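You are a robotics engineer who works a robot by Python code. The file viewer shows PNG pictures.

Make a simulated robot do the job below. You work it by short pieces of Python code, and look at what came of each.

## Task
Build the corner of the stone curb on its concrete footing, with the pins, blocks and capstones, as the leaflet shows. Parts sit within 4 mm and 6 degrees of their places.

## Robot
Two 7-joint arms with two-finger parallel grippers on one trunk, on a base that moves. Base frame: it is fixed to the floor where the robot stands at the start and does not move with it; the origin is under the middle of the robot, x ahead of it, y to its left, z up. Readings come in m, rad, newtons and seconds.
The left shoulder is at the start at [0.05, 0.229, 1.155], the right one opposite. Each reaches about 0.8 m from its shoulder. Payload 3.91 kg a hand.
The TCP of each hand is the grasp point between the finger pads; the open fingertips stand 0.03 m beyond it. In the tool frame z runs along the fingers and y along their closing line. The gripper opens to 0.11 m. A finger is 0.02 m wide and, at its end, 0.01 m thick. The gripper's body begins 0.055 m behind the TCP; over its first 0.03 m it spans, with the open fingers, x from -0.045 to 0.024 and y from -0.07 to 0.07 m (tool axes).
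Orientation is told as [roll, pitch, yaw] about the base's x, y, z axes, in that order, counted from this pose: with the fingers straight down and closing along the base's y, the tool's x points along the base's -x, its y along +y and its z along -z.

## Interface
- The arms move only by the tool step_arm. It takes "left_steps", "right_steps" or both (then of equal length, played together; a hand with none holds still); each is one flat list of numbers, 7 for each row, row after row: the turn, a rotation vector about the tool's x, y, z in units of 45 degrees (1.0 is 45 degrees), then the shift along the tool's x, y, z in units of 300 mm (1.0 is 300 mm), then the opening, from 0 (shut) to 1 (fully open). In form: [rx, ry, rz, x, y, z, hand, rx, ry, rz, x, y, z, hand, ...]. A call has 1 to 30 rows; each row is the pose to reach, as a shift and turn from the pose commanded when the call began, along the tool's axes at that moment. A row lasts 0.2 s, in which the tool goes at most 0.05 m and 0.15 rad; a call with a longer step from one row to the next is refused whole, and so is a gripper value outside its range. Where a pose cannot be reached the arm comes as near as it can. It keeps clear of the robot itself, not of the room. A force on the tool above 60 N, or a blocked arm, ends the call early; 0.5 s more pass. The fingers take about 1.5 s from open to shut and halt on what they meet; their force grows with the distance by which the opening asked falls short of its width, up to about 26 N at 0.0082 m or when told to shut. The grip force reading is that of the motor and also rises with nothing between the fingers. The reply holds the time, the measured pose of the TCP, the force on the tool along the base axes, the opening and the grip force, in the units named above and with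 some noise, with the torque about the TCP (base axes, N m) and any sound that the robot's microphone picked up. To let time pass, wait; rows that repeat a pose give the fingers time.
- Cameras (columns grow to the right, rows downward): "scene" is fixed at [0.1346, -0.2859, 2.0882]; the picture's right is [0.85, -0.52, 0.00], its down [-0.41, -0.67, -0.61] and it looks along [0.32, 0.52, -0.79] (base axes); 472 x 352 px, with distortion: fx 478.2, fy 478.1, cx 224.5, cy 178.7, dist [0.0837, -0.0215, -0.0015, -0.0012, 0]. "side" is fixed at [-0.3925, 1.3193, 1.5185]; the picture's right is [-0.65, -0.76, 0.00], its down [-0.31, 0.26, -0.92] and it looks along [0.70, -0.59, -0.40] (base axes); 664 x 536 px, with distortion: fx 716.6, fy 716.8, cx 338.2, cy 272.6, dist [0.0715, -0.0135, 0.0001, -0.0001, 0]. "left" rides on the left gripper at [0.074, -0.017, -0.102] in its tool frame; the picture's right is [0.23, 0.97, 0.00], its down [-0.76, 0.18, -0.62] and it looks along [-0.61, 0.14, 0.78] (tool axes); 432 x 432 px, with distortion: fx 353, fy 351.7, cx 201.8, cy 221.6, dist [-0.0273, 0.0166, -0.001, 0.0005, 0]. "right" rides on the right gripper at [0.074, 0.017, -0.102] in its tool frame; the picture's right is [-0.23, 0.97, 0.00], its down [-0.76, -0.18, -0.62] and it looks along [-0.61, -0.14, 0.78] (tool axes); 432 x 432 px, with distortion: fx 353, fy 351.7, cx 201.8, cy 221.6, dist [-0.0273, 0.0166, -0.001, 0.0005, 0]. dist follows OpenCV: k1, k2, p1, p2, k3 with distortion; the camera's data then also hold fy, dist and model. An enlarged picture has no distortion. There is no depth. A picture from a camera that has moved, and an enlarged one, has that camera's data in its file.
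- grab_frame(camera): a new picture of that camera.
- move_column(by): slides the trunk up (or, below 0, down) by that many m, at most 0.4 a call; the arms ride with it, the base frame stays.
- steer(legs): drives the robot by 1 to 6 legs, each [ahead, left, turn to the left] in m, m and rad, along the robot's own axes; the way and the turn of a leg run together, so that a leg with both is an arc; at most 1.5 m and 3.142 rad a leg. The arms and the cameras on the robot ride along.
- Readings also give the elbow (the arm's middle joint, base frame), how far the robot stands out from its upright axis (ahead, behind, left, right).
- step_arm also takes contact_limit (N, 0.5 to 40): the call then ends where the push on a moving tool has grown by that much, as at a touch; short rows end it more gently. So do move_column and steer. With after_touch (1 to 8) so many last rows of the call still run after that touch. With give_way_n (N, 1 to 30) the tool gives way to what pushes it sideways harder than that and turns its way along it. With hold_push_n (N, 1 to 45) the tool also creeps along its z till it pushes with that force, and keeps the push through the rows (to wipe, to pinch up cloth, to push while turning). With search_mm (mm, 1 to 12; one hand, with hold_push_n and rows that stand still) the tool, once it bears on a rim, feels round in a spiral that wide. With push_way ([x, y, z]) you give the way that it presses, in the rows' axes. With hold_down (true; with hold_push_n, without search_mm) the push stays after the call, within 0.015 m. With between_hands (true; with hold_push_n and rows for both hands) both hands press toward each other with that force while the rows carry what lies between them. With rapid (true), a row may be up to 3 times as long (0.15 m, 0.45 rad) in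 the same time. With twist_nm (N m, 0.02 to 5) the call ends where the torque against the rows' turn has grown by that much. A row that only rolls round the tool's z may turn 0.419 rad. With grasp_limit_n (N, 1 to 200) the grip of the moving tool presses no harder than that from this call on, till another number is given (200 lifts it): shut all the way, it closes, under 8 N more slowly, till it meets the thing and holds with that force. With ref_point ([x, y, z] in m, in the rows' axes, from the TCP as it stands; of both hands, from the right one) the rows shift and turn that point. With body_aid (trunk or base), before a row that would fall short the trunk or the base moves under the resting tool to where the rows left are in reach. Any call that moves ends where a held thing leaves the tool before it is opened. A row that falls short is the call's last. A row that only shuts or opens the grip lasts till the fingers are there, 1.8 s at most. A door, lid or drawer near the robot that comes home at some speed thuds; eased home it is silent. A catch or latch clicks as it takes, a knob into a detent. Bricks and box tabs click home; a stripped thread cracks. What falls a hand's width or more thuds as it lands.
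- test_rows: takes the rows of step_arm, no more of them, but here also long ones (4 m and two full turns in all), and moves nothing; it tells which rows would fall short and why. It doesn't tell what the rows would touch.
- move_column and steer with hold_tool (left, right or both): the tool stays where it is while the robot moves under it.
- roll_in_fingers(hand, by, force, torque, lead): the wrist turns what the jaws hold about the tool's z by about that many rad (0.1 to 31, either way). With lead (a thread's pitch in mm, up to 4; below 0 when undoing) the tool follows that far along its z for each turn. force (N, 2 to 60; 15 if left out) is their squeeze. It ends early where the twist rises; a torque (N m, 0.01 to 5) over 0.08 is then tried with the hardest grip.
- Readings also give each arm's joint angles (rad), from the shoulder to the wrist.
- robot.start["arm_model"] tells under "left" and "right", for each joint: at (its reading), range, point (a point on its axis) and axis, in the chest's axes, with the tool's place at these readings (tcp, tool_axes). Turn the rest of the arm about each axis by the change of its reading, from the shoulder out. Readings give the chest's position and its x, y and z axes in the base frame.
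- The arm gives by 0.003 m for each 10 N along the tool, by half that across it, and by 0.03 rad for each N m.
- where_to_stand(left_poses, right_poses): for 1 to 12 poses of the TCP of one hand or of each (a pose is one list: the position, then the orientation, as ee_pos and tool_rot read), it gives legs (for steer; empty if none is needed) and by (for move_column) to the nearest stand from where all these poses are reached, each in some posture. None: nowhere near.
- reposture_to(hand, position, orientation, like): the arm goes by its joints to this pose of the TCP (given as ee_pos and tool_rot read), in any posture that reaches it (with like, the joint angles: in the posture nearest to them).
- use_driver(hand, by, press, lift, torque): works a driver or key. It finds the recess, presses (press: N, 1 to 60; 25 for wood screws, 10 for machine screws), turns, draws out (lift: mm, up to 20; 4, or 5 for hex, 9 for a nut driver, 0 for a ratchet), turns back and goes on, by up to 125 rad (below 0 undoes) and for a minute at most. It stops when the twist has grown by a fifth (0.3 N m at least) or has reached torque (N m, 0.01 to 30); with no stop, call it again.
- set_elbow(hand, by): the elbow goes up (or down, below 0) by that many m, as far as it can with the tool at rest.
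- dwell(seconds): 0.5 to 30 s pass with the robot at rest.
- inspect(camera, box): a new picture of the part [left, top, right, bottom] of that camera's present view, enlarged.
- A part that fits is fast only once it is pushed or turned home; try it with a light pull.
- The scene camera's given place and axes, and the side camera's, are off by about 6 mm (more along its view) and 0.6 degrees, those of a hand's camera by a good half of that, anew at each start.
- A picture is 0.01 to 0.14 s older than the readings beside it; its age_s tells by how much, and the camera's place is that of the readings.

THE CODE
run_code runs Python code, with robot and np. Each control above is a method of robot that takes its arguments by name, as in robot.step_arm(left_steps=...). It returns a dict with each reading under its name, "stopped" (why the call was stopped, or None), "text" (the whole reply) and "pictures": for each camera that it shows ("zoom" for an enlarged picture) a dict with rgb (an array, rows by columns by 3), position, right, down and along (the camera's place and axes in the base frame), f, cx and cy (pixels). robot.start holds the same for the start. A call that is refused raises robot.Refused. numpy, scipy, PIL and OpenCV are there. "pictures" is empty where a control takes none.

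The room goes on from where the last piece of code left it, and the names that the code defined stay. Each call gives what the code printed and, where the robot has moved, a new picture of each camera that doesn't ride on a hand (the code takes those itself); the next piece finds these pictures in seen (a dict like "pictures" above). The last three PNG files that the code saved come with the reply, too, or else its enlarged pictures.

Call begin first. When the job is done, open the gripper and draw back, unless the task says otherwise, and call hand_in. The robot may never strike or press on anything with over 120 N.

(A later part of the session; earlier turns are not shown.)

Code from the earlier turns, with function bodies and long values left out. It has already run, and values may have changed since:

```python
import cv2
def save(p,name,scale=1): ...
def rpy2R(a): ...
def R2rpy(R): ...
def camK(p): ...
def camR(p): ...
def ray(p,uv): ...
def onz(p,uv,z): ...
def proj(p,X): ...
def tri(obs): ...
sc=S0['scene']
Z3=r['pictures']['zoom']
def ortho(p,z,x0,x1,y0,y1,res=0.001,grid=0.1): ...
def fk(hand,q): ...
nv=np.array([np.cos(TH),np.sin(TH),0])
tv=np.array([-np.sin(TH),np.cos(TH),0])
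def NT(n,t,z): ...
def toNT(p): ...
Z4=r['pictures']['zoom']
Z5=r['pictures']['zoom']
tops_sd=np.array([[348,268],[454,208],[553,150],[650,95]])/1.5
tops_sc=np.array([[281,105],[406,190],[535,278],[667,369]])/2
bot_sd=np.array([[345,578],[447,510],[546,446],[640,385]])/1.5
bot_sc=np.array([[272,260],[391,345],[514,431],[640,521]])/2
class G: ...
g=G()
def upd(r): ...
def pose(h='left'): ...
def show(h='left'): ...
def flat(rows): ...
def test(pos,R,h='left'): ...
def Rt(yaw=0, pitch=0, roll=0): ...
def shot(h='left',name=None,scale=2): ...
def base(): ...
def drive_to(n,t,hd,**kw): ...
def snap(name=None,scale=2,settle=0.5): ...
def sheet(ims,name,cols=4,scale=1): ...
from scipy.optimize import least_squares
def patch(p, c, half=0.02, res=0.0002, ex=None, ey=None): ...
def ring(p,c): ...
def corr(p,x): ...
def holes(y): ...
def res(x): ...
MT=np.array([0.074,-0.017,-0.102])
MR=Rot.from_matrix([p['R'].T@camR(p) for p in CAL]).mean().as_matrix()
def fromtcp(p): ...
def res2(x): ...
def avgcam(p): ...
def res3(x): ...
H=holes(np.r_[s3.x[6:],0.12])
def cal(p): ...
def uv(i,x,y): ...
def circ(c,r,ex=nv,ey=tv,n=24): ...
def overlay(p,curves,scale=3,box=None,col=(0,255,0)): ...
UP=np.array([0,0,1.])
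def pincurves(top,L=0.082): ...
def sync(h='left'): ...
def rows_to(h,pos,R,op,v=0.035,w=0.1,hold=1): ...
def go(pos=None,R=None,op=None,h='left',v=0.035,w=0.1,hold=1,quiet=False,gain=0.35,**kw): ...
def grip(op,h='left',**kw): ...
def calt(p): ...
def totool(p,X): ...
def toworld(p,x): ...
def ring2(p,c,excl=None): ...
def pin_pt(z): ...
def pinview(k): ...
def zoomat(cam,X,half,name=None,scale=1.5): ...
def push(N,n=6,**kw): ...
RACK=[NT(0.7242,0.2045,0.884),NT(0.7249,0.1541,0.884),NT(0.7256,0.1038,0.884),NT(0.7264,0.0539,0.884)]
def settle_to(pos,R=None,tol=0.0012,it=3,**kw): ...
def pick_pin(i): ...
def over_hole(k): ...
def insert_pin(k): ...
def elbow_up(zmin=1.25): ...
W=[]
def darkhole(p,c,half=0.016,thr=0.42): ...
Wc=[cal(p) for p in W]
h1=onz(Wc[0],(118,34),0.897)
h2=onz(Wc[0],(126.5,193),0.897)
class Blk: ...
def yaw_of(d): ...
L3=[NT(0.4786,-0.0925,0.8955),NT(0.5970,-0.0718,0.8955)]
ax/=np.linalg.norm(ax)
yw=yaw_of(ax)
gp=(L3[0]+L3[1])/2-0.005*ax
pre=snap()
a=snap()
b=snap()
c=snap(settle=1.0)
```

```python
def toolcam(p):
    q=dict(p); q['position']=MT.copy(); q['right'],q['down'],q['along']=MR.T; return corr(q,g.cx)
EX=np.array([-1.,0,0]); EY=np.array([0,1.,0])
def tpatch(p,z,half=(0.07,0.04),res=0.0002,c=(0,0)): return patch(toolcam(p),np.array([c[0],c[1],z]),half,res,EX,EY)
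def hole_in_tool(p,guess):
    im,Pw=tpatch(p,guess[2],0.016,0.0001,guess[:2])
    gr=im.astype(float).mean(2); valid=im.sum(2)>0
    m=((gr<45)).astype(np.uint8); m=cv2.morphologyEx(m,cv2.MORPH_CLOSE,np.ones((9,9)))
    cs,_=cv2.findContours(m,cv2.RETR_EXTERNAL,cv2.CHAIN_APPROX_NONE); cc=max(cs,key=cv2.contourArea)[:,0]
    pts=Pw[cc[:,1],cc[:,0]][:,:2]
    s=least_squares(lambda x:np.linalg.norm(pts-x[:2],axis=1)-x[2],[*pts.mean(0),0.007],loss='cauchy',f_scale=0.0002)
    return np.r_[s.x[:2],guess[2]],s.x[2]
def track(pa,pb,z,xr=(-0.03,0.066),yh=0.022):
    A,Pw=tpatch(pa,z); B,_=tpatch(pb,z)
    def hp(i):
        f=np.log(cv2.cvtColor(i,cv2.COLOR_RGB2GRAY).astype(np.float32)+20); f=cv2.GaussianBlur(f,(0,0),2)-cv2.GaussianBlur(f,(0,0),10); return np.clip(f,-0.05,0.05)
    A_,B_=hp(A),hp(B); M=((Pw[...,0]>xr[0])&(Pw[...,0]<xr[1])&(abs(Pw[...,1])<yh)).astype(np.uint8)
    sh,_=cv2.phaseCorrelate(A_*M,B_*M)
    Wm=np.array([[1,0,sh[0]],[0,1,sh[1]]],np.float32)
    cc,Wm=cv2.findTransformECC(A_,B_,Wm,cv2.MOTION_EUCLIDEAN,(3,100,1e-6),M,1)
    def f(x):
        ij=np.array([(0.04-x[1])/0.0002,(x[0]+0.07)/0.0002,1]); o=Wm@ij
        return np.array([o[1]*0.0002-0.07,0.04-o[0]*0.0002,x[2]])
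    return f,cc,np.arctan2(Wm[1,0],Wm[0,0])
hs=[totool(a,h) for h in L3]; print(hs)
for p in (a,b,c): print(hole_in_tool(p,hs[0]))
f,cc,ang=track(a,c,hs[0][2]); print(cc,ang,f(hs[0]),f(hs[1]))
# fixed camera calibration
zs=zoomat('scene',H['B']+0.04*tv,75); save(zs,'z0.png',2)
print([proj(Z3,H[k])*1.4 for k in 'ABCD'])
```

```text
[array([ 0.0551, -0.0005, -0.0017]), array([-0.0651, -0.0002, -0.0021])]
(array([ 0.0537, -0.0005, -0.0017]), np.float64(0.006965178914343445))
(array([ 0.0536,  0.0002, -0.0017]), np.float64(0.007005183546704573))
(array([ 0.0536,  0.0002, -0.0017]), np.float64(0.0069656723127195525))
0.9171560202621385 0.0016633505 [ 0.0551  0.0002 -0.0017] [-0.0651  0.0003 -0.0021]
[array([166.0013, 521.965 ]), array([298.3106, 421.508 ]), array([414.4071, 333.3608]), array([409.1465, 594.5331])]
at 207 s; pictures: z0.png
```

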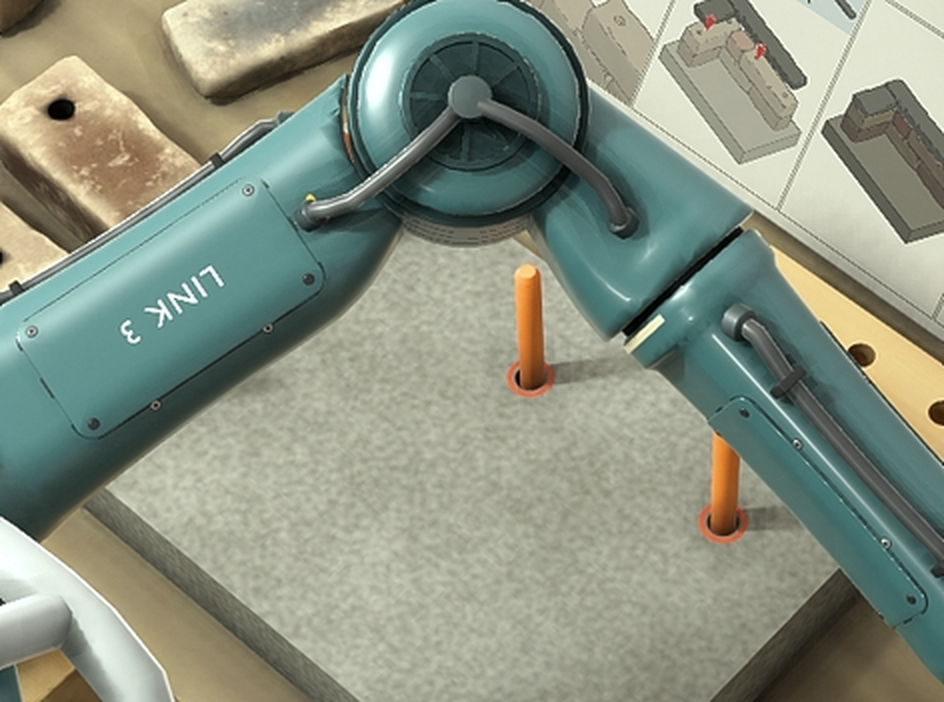

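```python
def fitfixed(obs):
    def rs(x): 
        out=[]
        for p,X,uv in obs: out+=list((proj(corr(p,x),X)-uv)/p['f']*1.4/0.0005)
        return np.r_[out,x[:3]/0.008,x[3:]/0.012]
    s=least_squares(rs,np.zeros(6),x_scale=0.01); print(s.x,(s.fun*0.5).round(1)); return s.x
ob=[(Z3,H[k],(np.array(u)+0.5)/1.4-0.5) for k,u in zip('ABCD',[(161,524),(294.5,424.5),(411.5,337.5),(404,598.5)])]
ob+=[(Z4,RACK[i],bot_sd[i]) for i in range(4)]+[(Z4,np.r_[RACK[i][:2],0.966],tops_sd[i]) for i in range(4)]
g.fx={'side':fitfixed(ob)}
ob=[(zs,H['B'],np.array([530,378])/2),(zs,H['C'],np.array([722.5,523])/2),(sc,H['A'],np.array([180,188.])),(sc,H['D'],np.array([151,213.]))]
ob+=[(Z5,RACK[i],bot_sc[i]) for i in range(4)]+[(Z5,np.r_[RACK[i][:2],0.966],tops_sc[i]) for i in range(4)]
g.fx['scene']=fitfixed(ob)
def zc(cam,X,half): return corr(zoomat(cam,X,half),g.fx[cam])
zp=zc('side',H['B']+0.05*UP+0.04*tv,70)
save(overlay(zp,[c_ for k in 'ABCD' for c_ in pincurves(H[k]+0.083*UP,0.083)],2),'z0.png')
g.hs=[np.array([0.0536,0.0002,-0.0017]),np.array([-0.0664,0.0003,-0.0017])]
def pose_for(hs,tg,ztop):
    # vertical tool pose that puts tool points hs over targets tg, with the block's top at ztop
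    dt=Rt(0)@(hs[1]-hs[0]); dw=tg[1]-tg[0]
    yw=(yaw_of(dw)-yaw_of(dt)+np.pi)%(2*np.pi)-np.pi; R=Rt(yw)
    m=(tg[0]+tg[1])/2; m=np.r_[m[:2],ztop]
    return m-R@((hs[0]+hs[1])/2),R,yw
for tg in ([H['B'],H['A']],[H['A'],H['B']]):
    P_,R_,yw=pose_for(g.hs,tg,1.06); print(toNT(P_),yw,test(P_,R_))
```

```text
[ 0.002  -0.0009  0.009  -0.0012 -0.0002 -0.0121] [-0.3 -0.4  0.2 -0.5  0.7 -0.7  0.   0.4 -0.6  0.  -0.1 -0.  -0.2 -0.3 -0.5 -0.3  0.1  1.   0.2  0.5  0.5  0.3 -0.   0.2  0.1 -0.1  0.6 -0.1 -0.
 -0.5]
[ 0.0075  0.0107  0.0093 -0.0013 -0.004   0.0061] [ 0.1 -1.  -0.2 -1.1 -0.3  1.2 -0.2 -0.5 -0.4 -0.1  0.1 -0.4  0.3 -0.2  0.5 -0.8 -0.5  0.6 -0.1  0.8  0.2  0.9  0.5  0.6  0.5  0.7  0.6 -0.1 -0.2
  0.3]
[0.6037 0.3115 1.0583] 1.5778578369306189 every row is in reach
[0.6031 0.3243 1.0583] -1.563734816659175 every row is in reach
at 207 s; pictures: scene, side, z0.png
```

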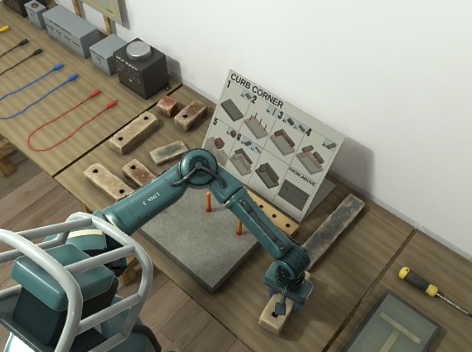

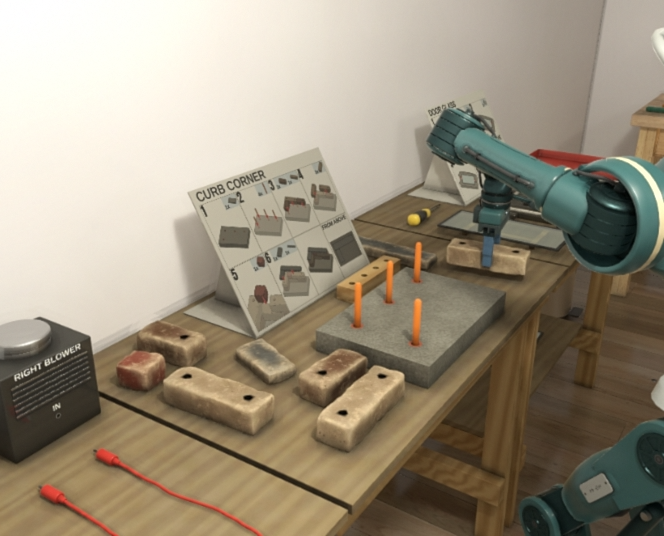

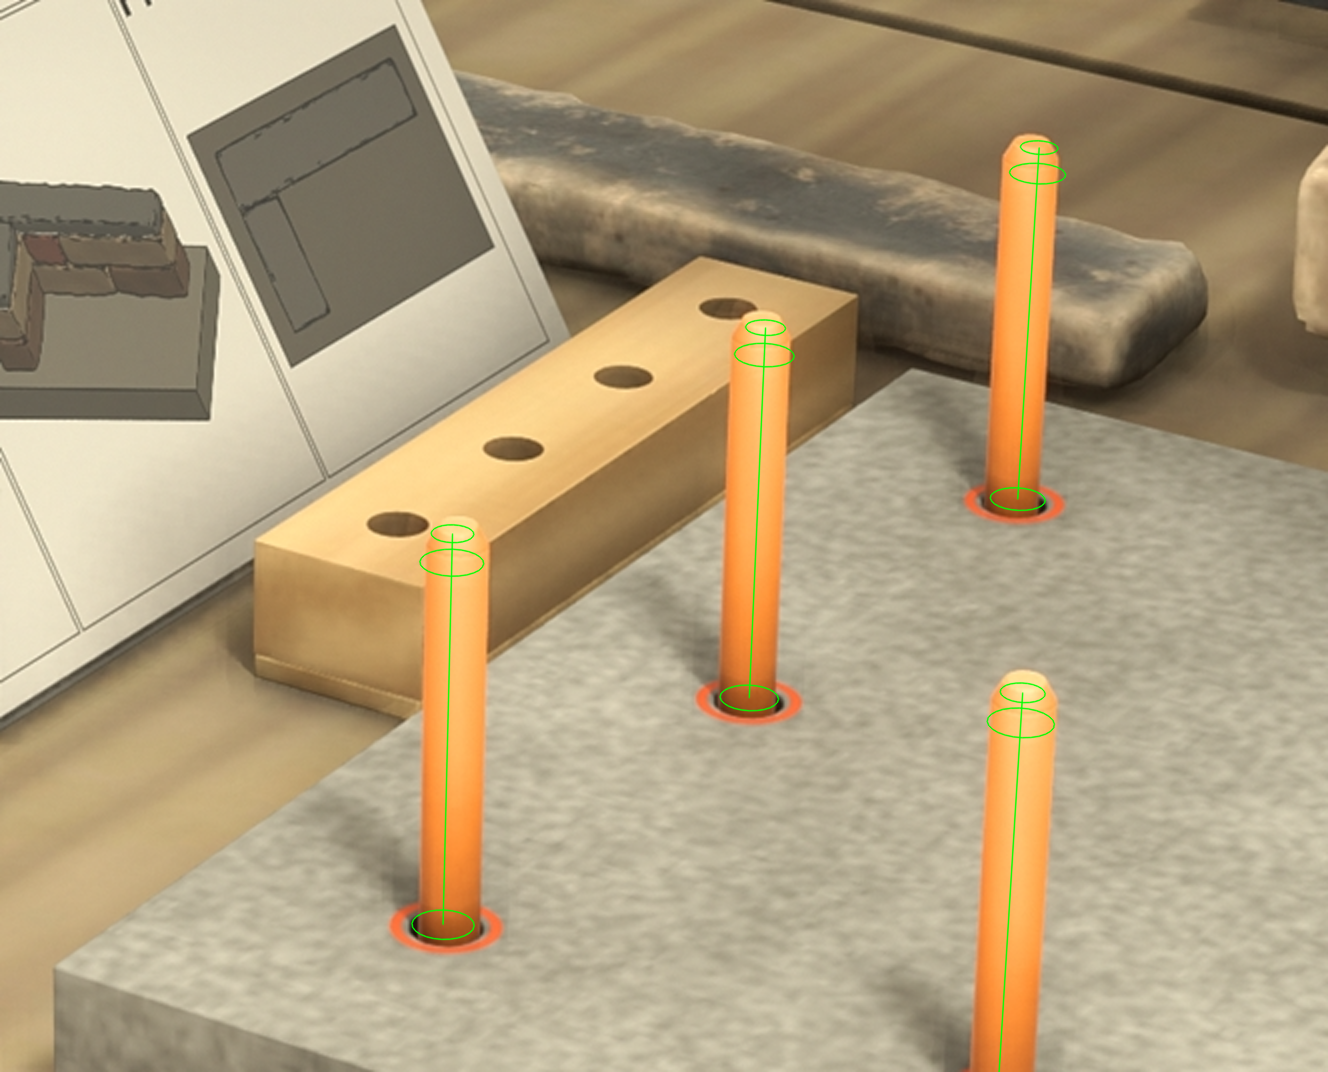

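```python
g.tg=[H['A'],H['B']]
c0=g.cmd['left'][0]
go(np.r_[c0[:2],1.07],v=0.02)
P_,R_,yw=pose_for(g.hs,g.tg,1.07)
go(P_,R_,v=0.02,w=0.07)
print(g.st['left_elbow'],g.st['left_joint angles'])
P_,R_,yw=pose_for(g.hs,g.tg,1.036)
go(P_,R_,v=0.01,contact_limit=5); settle_to(P_,R_)
def blockcheck(tg,half=60,cams=('side','scene')):
    p=snap(); hn,r_=hole_in_tool(p,g.hs[0]); print('near hole in tool',hn,r_)
    W_=[toworld(p,h) for h in g.hs]
    for w_,t_ in zip(W_,tg): print('hole',toNT(w_),'err mm',toNT(w_-t_)[:2]*1000)
    cur=[circ(w_,0.007) for w_ in W_]+[circ(w_-0.045*UP,0.007) for w_ in W_]+[circ(np.r_[t_[:2],0.982],0.004) for t_ in tg]
    for i,cam in enumerate(cams):
        z=zc(cam,np.mean(W_,0)-0.035*UP,half*(1 if cam=='side' else 0.8)); save(overlay(z,cur,2),f'z{i}.png',0.75 if cam=='side' else 1)
    save(p,'c.png',1.5)
    return p
p=blockcheck(g.tg)
```

```text
t=209.9 left NT [ 0.5311 -0.0831  1.068 ] rpy [-0.001, -0.003, 0.455] F [ -0.4   0.1 -11.1] T [-0.02  0.07 -0.03] gap 0.0586 25.9 stop None 
t=216.4 left NT [0.6016 0.325  1.0675] rpy [0.005, 0.0, -1.282] F [ -0.3   0.8 -10.9] T [ 0.07 -0.   -0.01] gap 0.0586 26.1 stop None 
[0.2384, 0.6155, 1.1548] [2.253, 1.576, -1.901, 1.869, 1.672, -1.906, -0.71]
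t=218.3 left NT [0.6016 0.322  1.0349] rpy [0.003, 0.0, -1.282] F [ -0.5  -0.6 -10.1] T [ 0.08 -0.01 -0.02] gap 0.0586 26.5 stop None 
t=219.8 left NT [0.602  0.3223 1.0335] rpy [0.005, 0.0, -1.282] F [ -0.4  -0.4 -10.1] T [ 0.07 -0.01  0.01] gap 0.0586 25.7 stop None 
near hole in tool [ 0.0535  0.0002 -0.0017] 0.007104127377970888
hole [0.6021 0.376  1.0352] err mm [-0.8657 -1.9252]
hole [0.6028 0.256  1.0352] err mm [-1.0175 -1.9264]
at 220 s; pictures: scene, side, z0.png, z1.png, c.png
```

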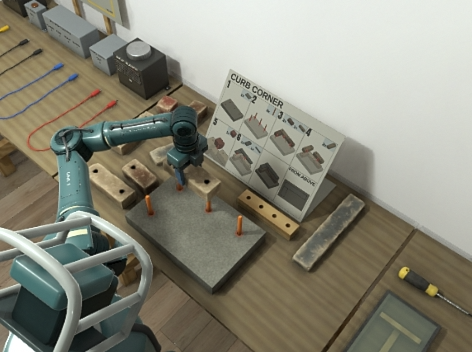

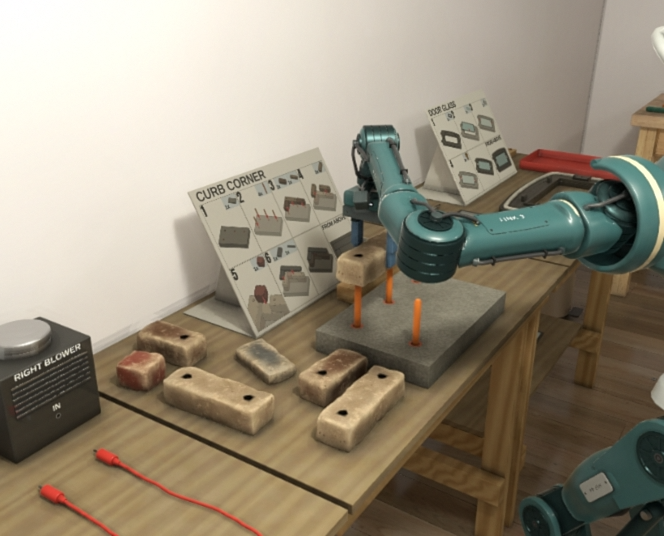

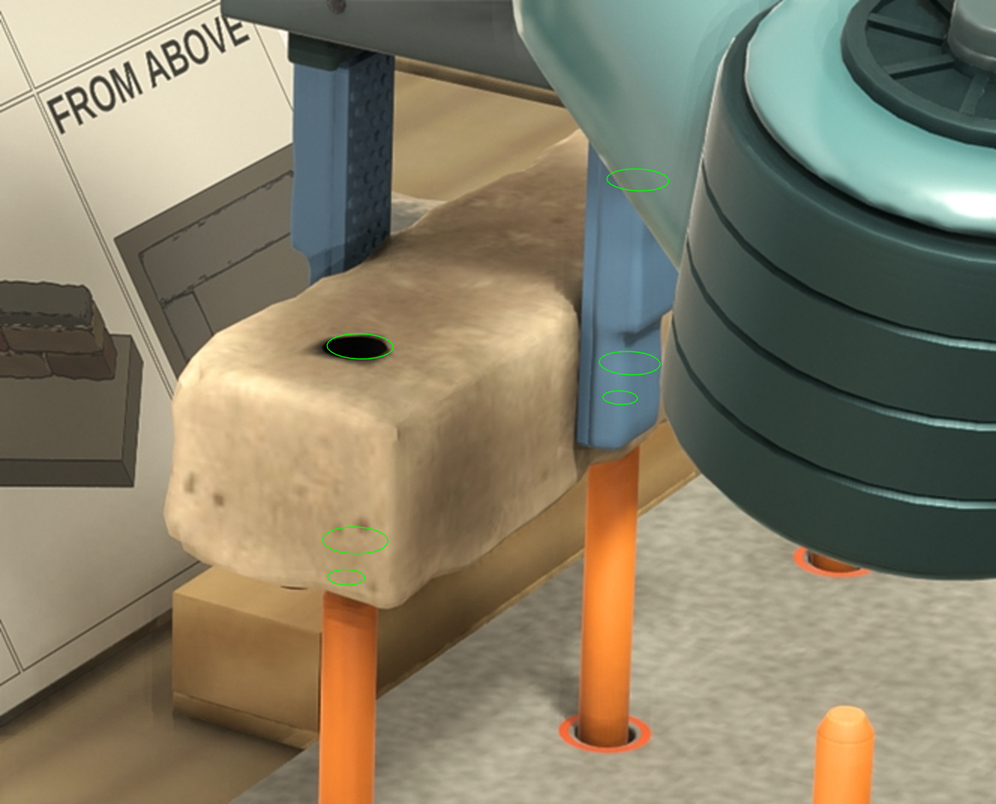

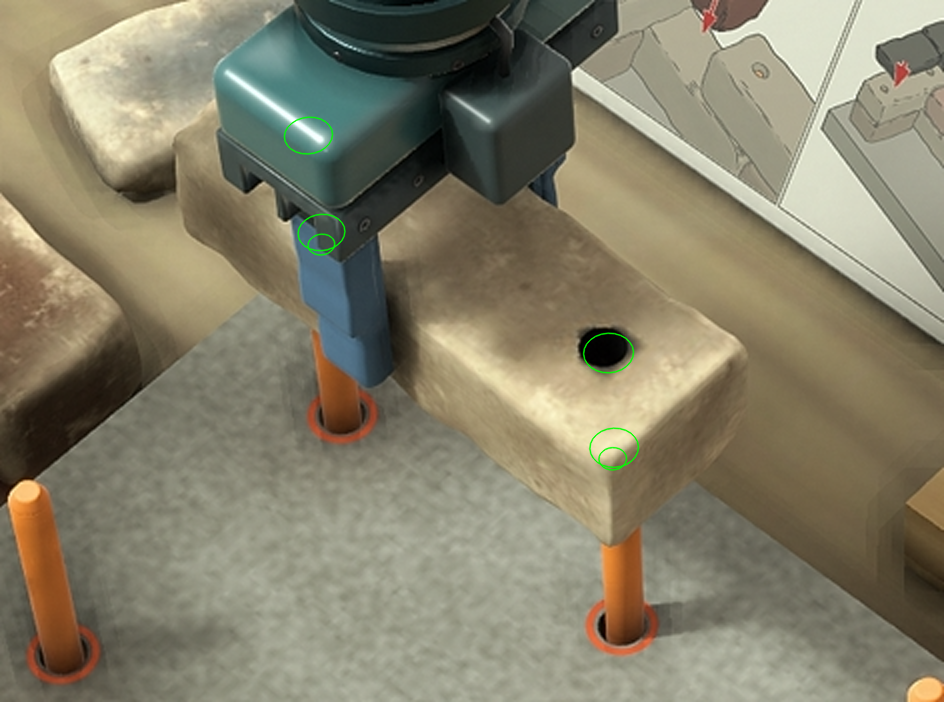

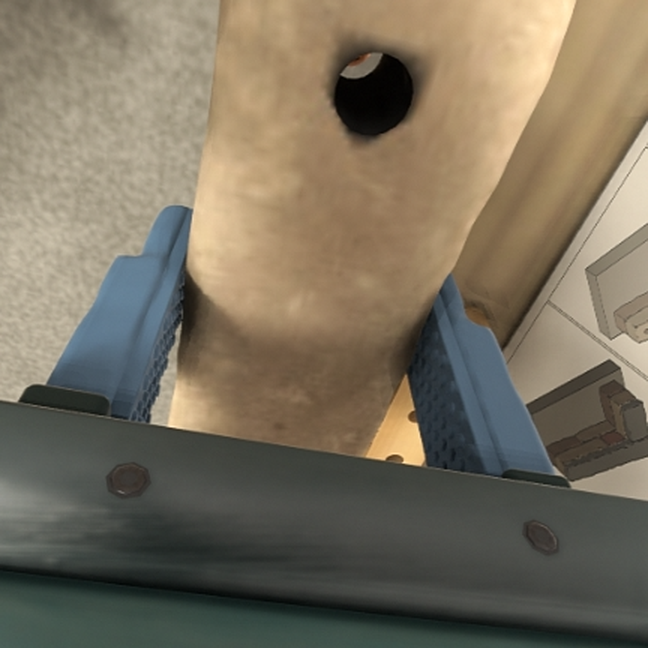

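```python
go(g.cmd['left'][0]+0.0007*nv+0.0014*tv,gain=0)
go(g.cmd['left'][0]-0.025*UP,v=0.002,contact_limit=4,gain=0)
p=blockcheck(g.tg)
```

```text
t=220.9 left NT [0.6032 0.3252 1.0347] rpy [0.005, -0.001, -1.282] F [ -0.5   0.3 -10. ] T [ 0.04 -0.02  0.03] gap 0.0586 25.5 stop None 
t=224.3 left NT [0.6027 0.325  1.008 ] rpy [0.005, 0.0, -1.282] F [  0.6  -0.6 -10.7] T [0.05 0.02 0.01] gap 0.0586 25.9 stop None 
near hole in tool [ 0.0535  0.0002 -0.0017] 0.007128647559122607
hole [0.6026 0.3787 1.0098] err mm [-0.2758  0.8192]
hole [0.6034 0.2587 1.0098] err mm [-0.4277  0.8181]
at 225 s; pictures: scene, side, z0.png, z1.png, c.png
```

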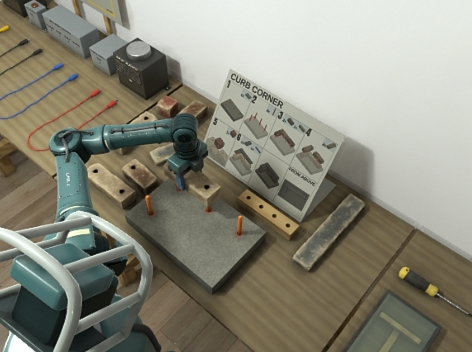

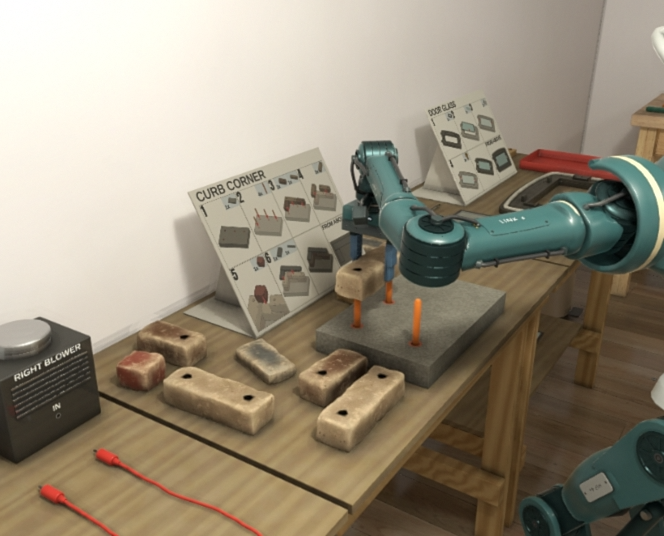

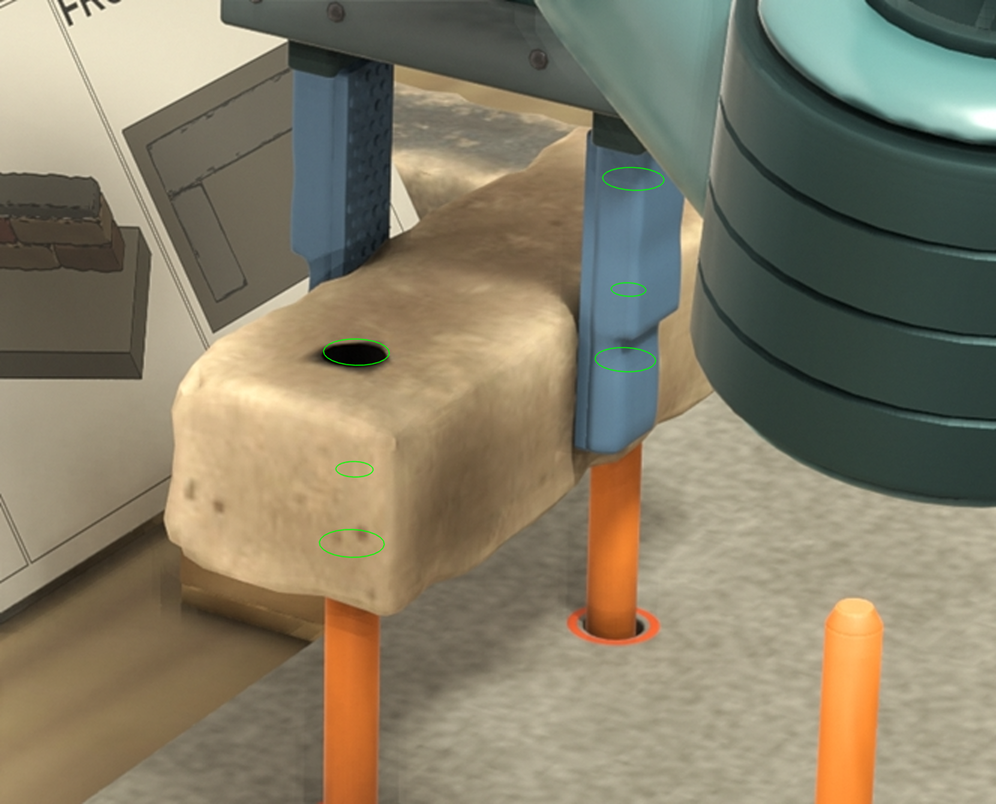

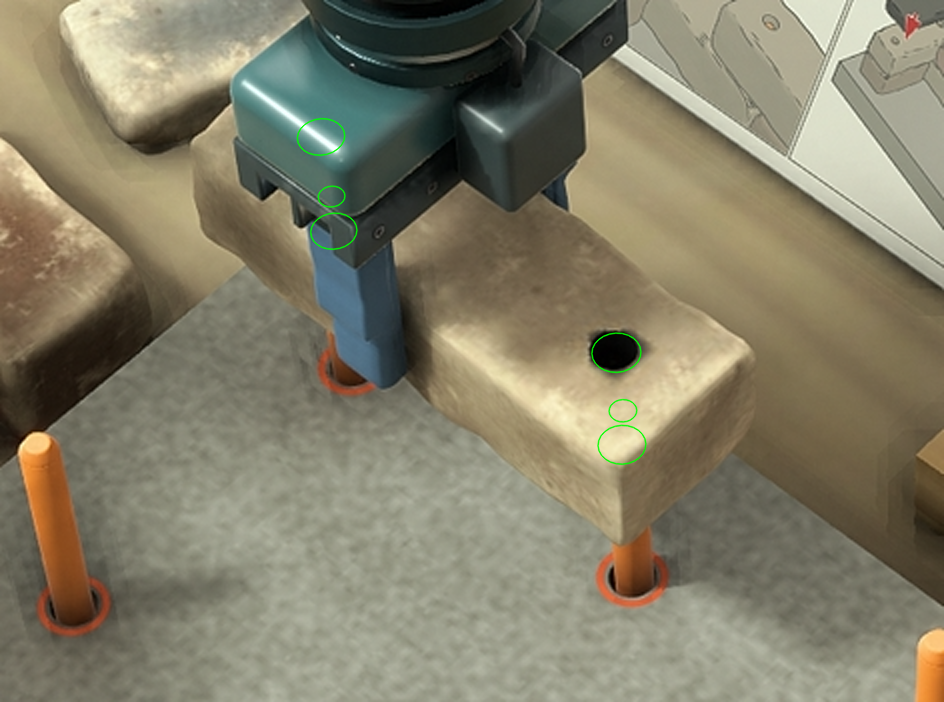

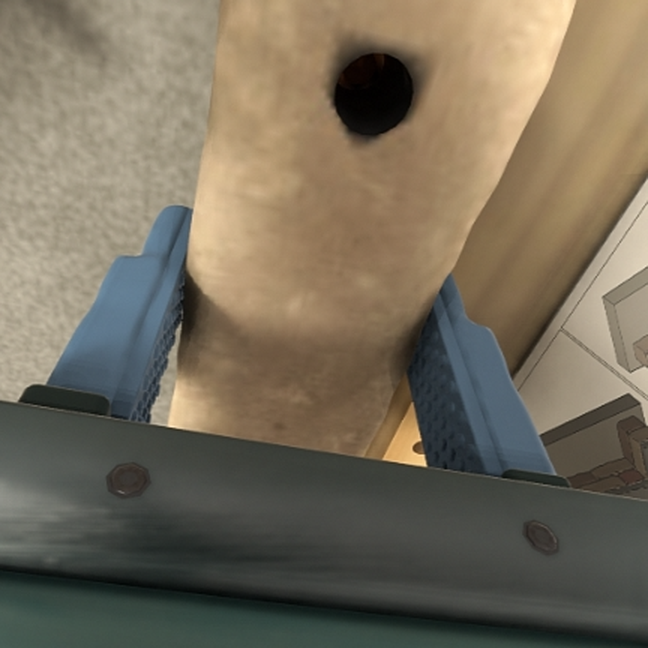

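```python
P_,R_,yw=pose_for(g.hs,g.tg,0.948)
go(P_,R_,v=0.004,contact_limit=5,gain=0.2)
if not g.st['stopped']:
    settle_to(P_,R_,tol=0.001,it=2)
    go(g.cmd['left'][0]-0.014*UP,v=0.001,contact_limit=8,gain=0)
p=blockcheck(g.tg,cams=('side',)); show()
```

```text
t=228.8 left NT [0.6017 0.3254 0.9475] rpy [0.003, 0.0, -1.282] F [  0.6   0.2 -10.3] T [ 0.03  0.01 -0.01] gap 0.0586 26.3 stop None 
t=229.4 left NT [0.6026 0.3244 0.9468] rpy [0.005, -0.001, -1.282] F [-0.1 -0.2 -9.7] T [ 0.05 -0.03 -0.02] gap 0.0586 26.0 stop None 
  resync [0.0005 0.0002 0.0067] [-0.0006  0.0019 -0.0003]
t=232.8 left NT [0.6045 0.3238 0.9383] rpy [-0.002, 0.0, -1.281] F [-1.2 -0.1 -7.8] T [ 0.01 -0.   -0.03] gap 0.0586 26.3 stop stopped in row 14 (left hand): the force on the tool changed by as much as was asked; the commanded pose now lies on the row's line, as far along as the tool got 
near hole in tool [ 0.0534  0.0007 -0.0017] 0.007815004002304416
hole [0.6043 0.3774 0.94  ] err mm [ 1.3761 -0.5075]
hole [0.6052 0.2574 0.94  ] err mm [ 1.3443 -0.5078]
t=233.3 left NT [0.6045 0.3238 0.9383] rpy [0.0, 0.0, -1.281] F [-0.4  0.5 -6.4] T [-0.   -0.16  0.04] gap 0.0586 25.6 stop None
at 233 s; pictures: scene, side, z0.png, c.png
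```

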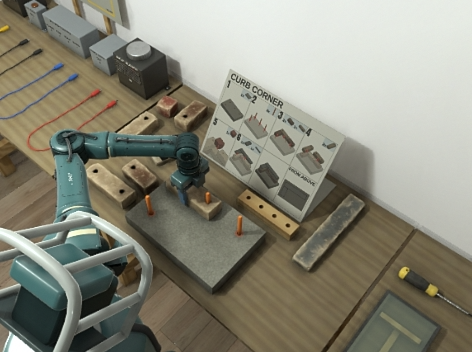

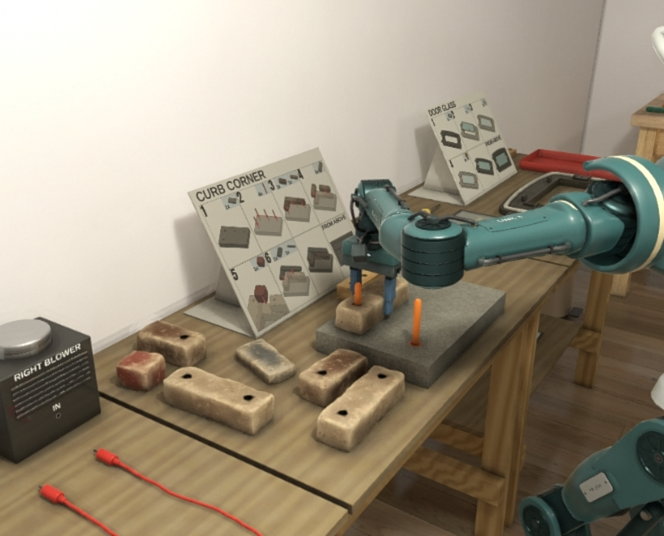

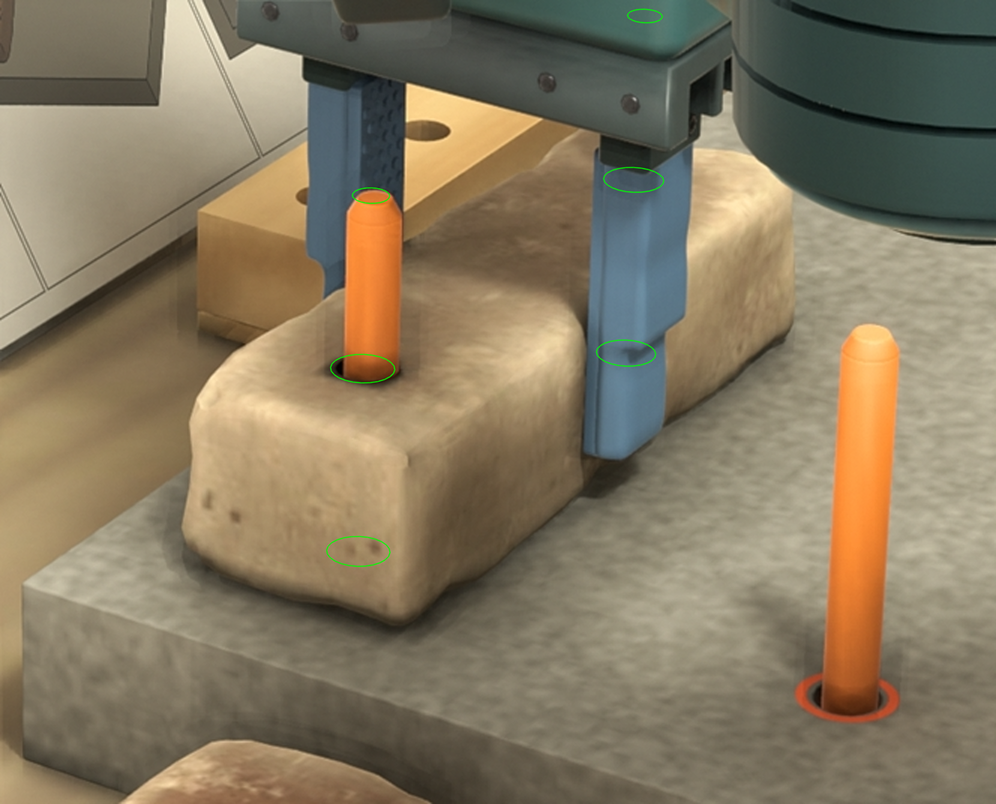

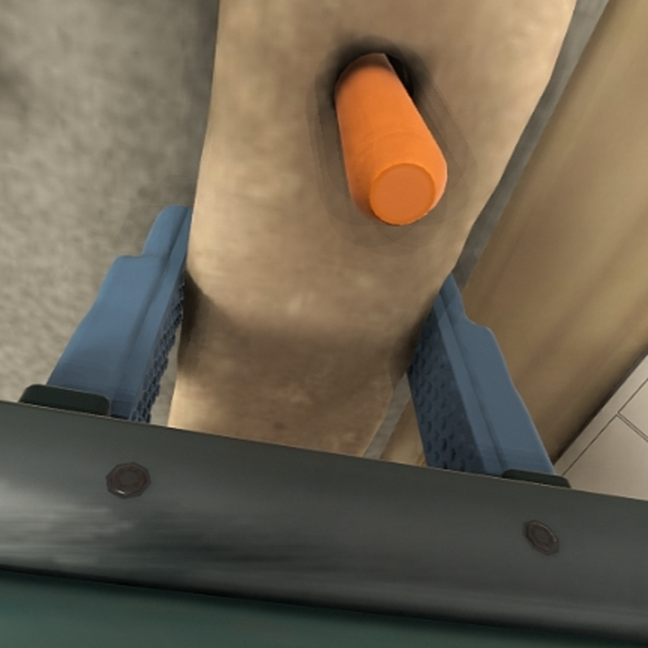

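```python
def unload():
    for i in range(4):
        upd(robot.dwell(seconds=0.5)); fz=g.st['left_mean force'][2]; print('fz',fz,pose()[0][2])
        if fz>-1.5: break
        go(g.cmd['left'][0]-min(0.002,-fz*0.0003)*UP,gain=0,quiet=True)
def release(op=0.72,up=0.09):
    grip(op); sync()
    go(g.cmd['left'][0]+up*UP,v=0.012,contact_limit=5)
unload(); release(0.72,0.11)
grip(1.0)
V=[snap()]
go(NT(0.56,0.31,1.07),Rt(0)); V.append(snap())
sheet([overlay(cal(p),[c_ for k in 'AB' for c_ in (circ(H[k]+0.0435*UP,0.007),circ(H[k]+0.085*UP,0.004))],2) for p in V],'v.png',2)
print(g.st['left_elbow'],g.st['left_joint angles'])
```

```text
fz -8.46 0.9383
fz -3.08 0.9387
fz 0.08 0.9387
t=238.0 left NT [0.6039 0.3235 0.9386] rpy [-0.002, 0.0, -1.281] F [-0.6  0.1  0.4] T [-0.03  0.01  0.02] gap 0.0792 0.1 stop None 
t=242.9 left NT [0.6035 0.3221 1.0454] rpy [-0.002, 0.0, -1.282] F [-0.6 -0.3  0.6] T [-0.02  0.02  0.  ] gap 0.0792 0.1 stop None 
t=243.9 left NT [0.6035 0.3221 1.0455] rpy [-0.002, 0.0, -1.282] F [-0.6  0.7  0.6] T [0.02 0.03 0.  ] gap 0.1102 0.0 stop None 
t=248.3 left NT [0.5588 0.3115 1.0673] rpy [-0.004, -0.003, 0.289] F [ 0.3 -0.4  0.7] T [-0.03  0.01  0.  ] gap 0.1102 0.0 stop None 
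[0.2195, 0.6186, 1.1494] [2.021, 1.635, -1.634, 2.035, 1.726, -1.923, 0.977]
at 249 s; pictures: scene, side, v.png
```

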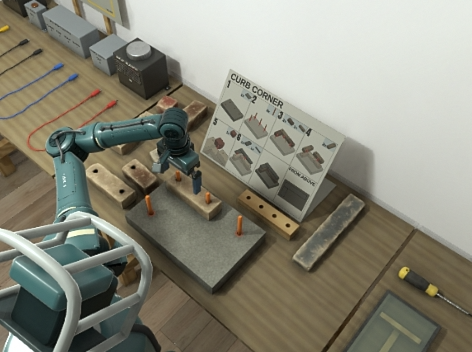

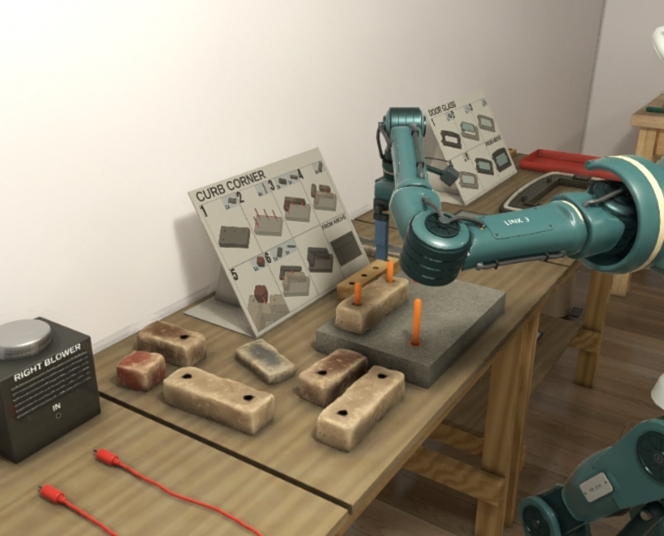

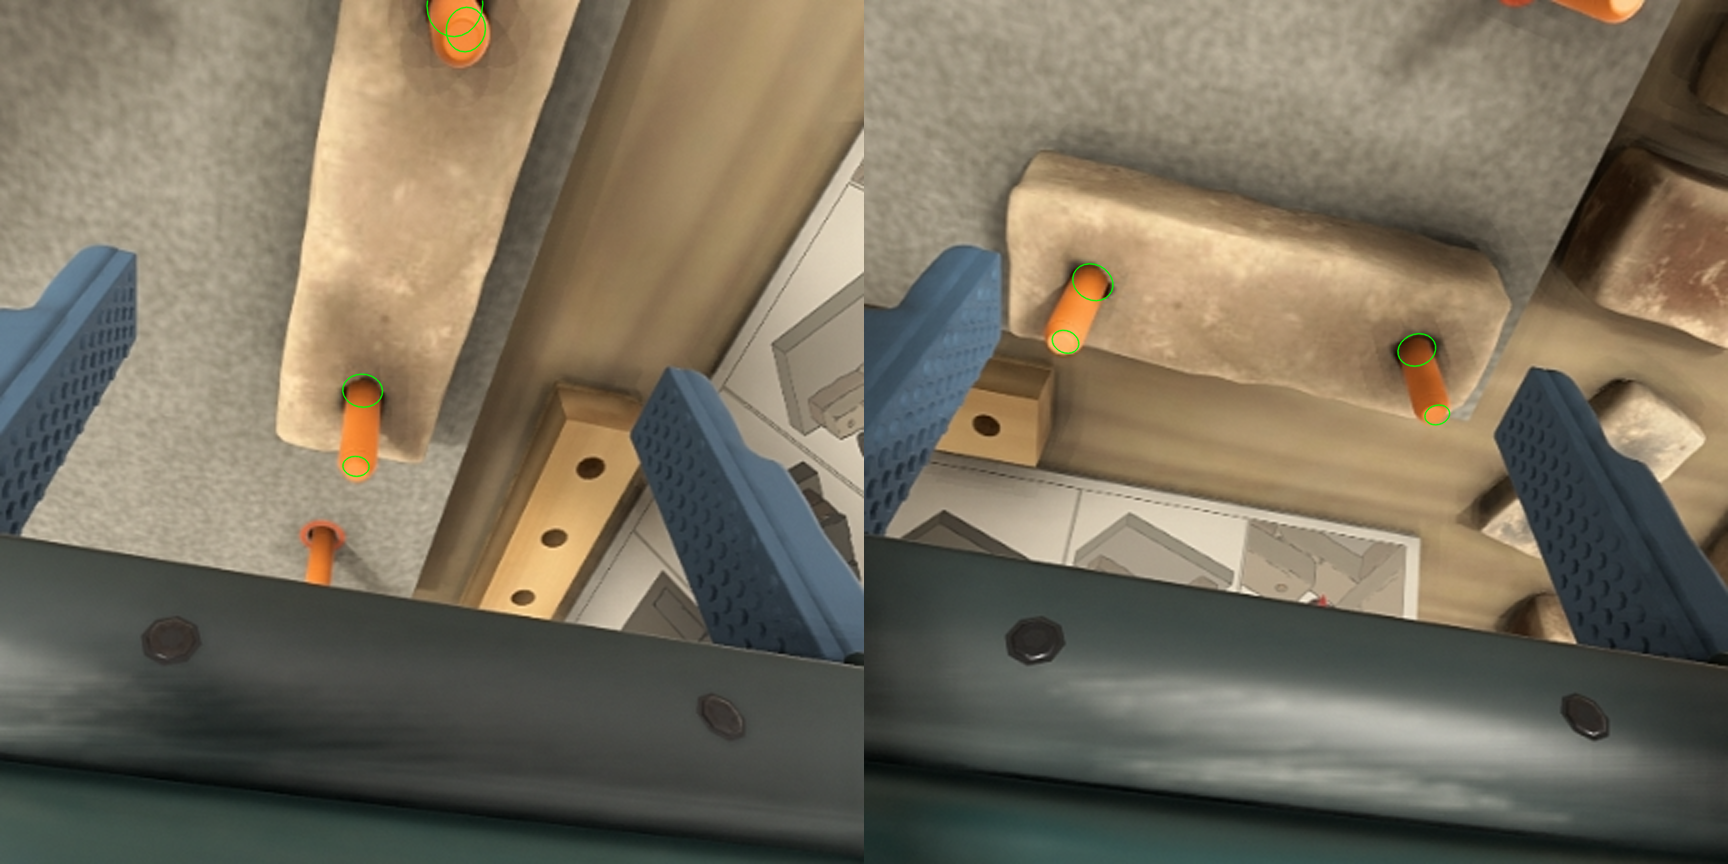

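```python
r=upd(robot.move_column(by=0.07)); sync(); sync('right'); show()
V=[]
for n,t,z,yw,pt in [(0.50,0.52,1.06,0,0),(0.55,0.52,1.07,1.57,0),(0.55,0.60,1.07,-1.57,0),(0.64,0.60,1.08,0.1,0)]:
    tx=test(NT(n,t,z),Rt(yw,pt))
    if 'every row' not in tx: print(n,t,z,yw,tx); continue
    if yw==-1.57: go(NT(n,t,z),Rt(0),w=0.13,quiet=True)
    go(NT(n,t,z),Rt(yw,pt),w=0.13); V.append(snap())
    print(g.st['left_elbow'],g.st['left_joint angles'])
sheet(V,'v.png',2,2)
```

```text
t=250.2 left NT [0.5584 0.3129 1.1373] rpy [-0.002, 0.0, 0.288] F [ 0.6  0.2 -0.4] T [-0.01 -0.01  0.01] gap 0.1102 0.0 stop None 
t=252.6 left NT [0.4992 0.5198 1.0609] rpy [0.0, 0.005, 0.28] F [ 0.1 -0.4  0.3] T [0.02 0.   0.  ] gap 0.1102 0.0 stop None 
[0.0393, 0.6122, 1.2177] [1.604, 2.227, -1.482, 1.948, 1.595, -1.689, 0.26]
t=256.3 left NT [0.5528 0.52   1.0698] rpy [0.003, 0.003, 1.851] F [0.1 0.3 0.3] T [-0.   -0.01  0.01] gap 0.1102 0.0 stop None 
[0.0861, 0.6232, 1.2203] [1.567, 2.063, -1.44, 1.777, 1.6, -1.698, 1.826]
t=263.5 left NT [0.5495 0.5998 1.0702] rpy [0.0, 0.003, -1.287] F [ 0.9 -0.3 -0.3] T [0.01 0.03 0.01] gap 0.1102 0.0 stop None 
[0.0791, 0.622, 1.2233] [1.517, 2.087, -1.407, 1.536, 1.592, -1.688, -1.574]
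t=267.3 left NT [0.6396 0.5992 1.0802] rpy [0.001, -0.001, 0.385] F [ 0.4  0.3 -0.8] T [ 0.01 -0.06 -0.01] gap 0.1102 0.1 stop None 
[0.1781, 0.6295, 1.2271] [1.463, 1.778, -1.302, 1.148, 1.524, -1.724, 0.01]
at 268 s; pictures: scene, side, v.png
```

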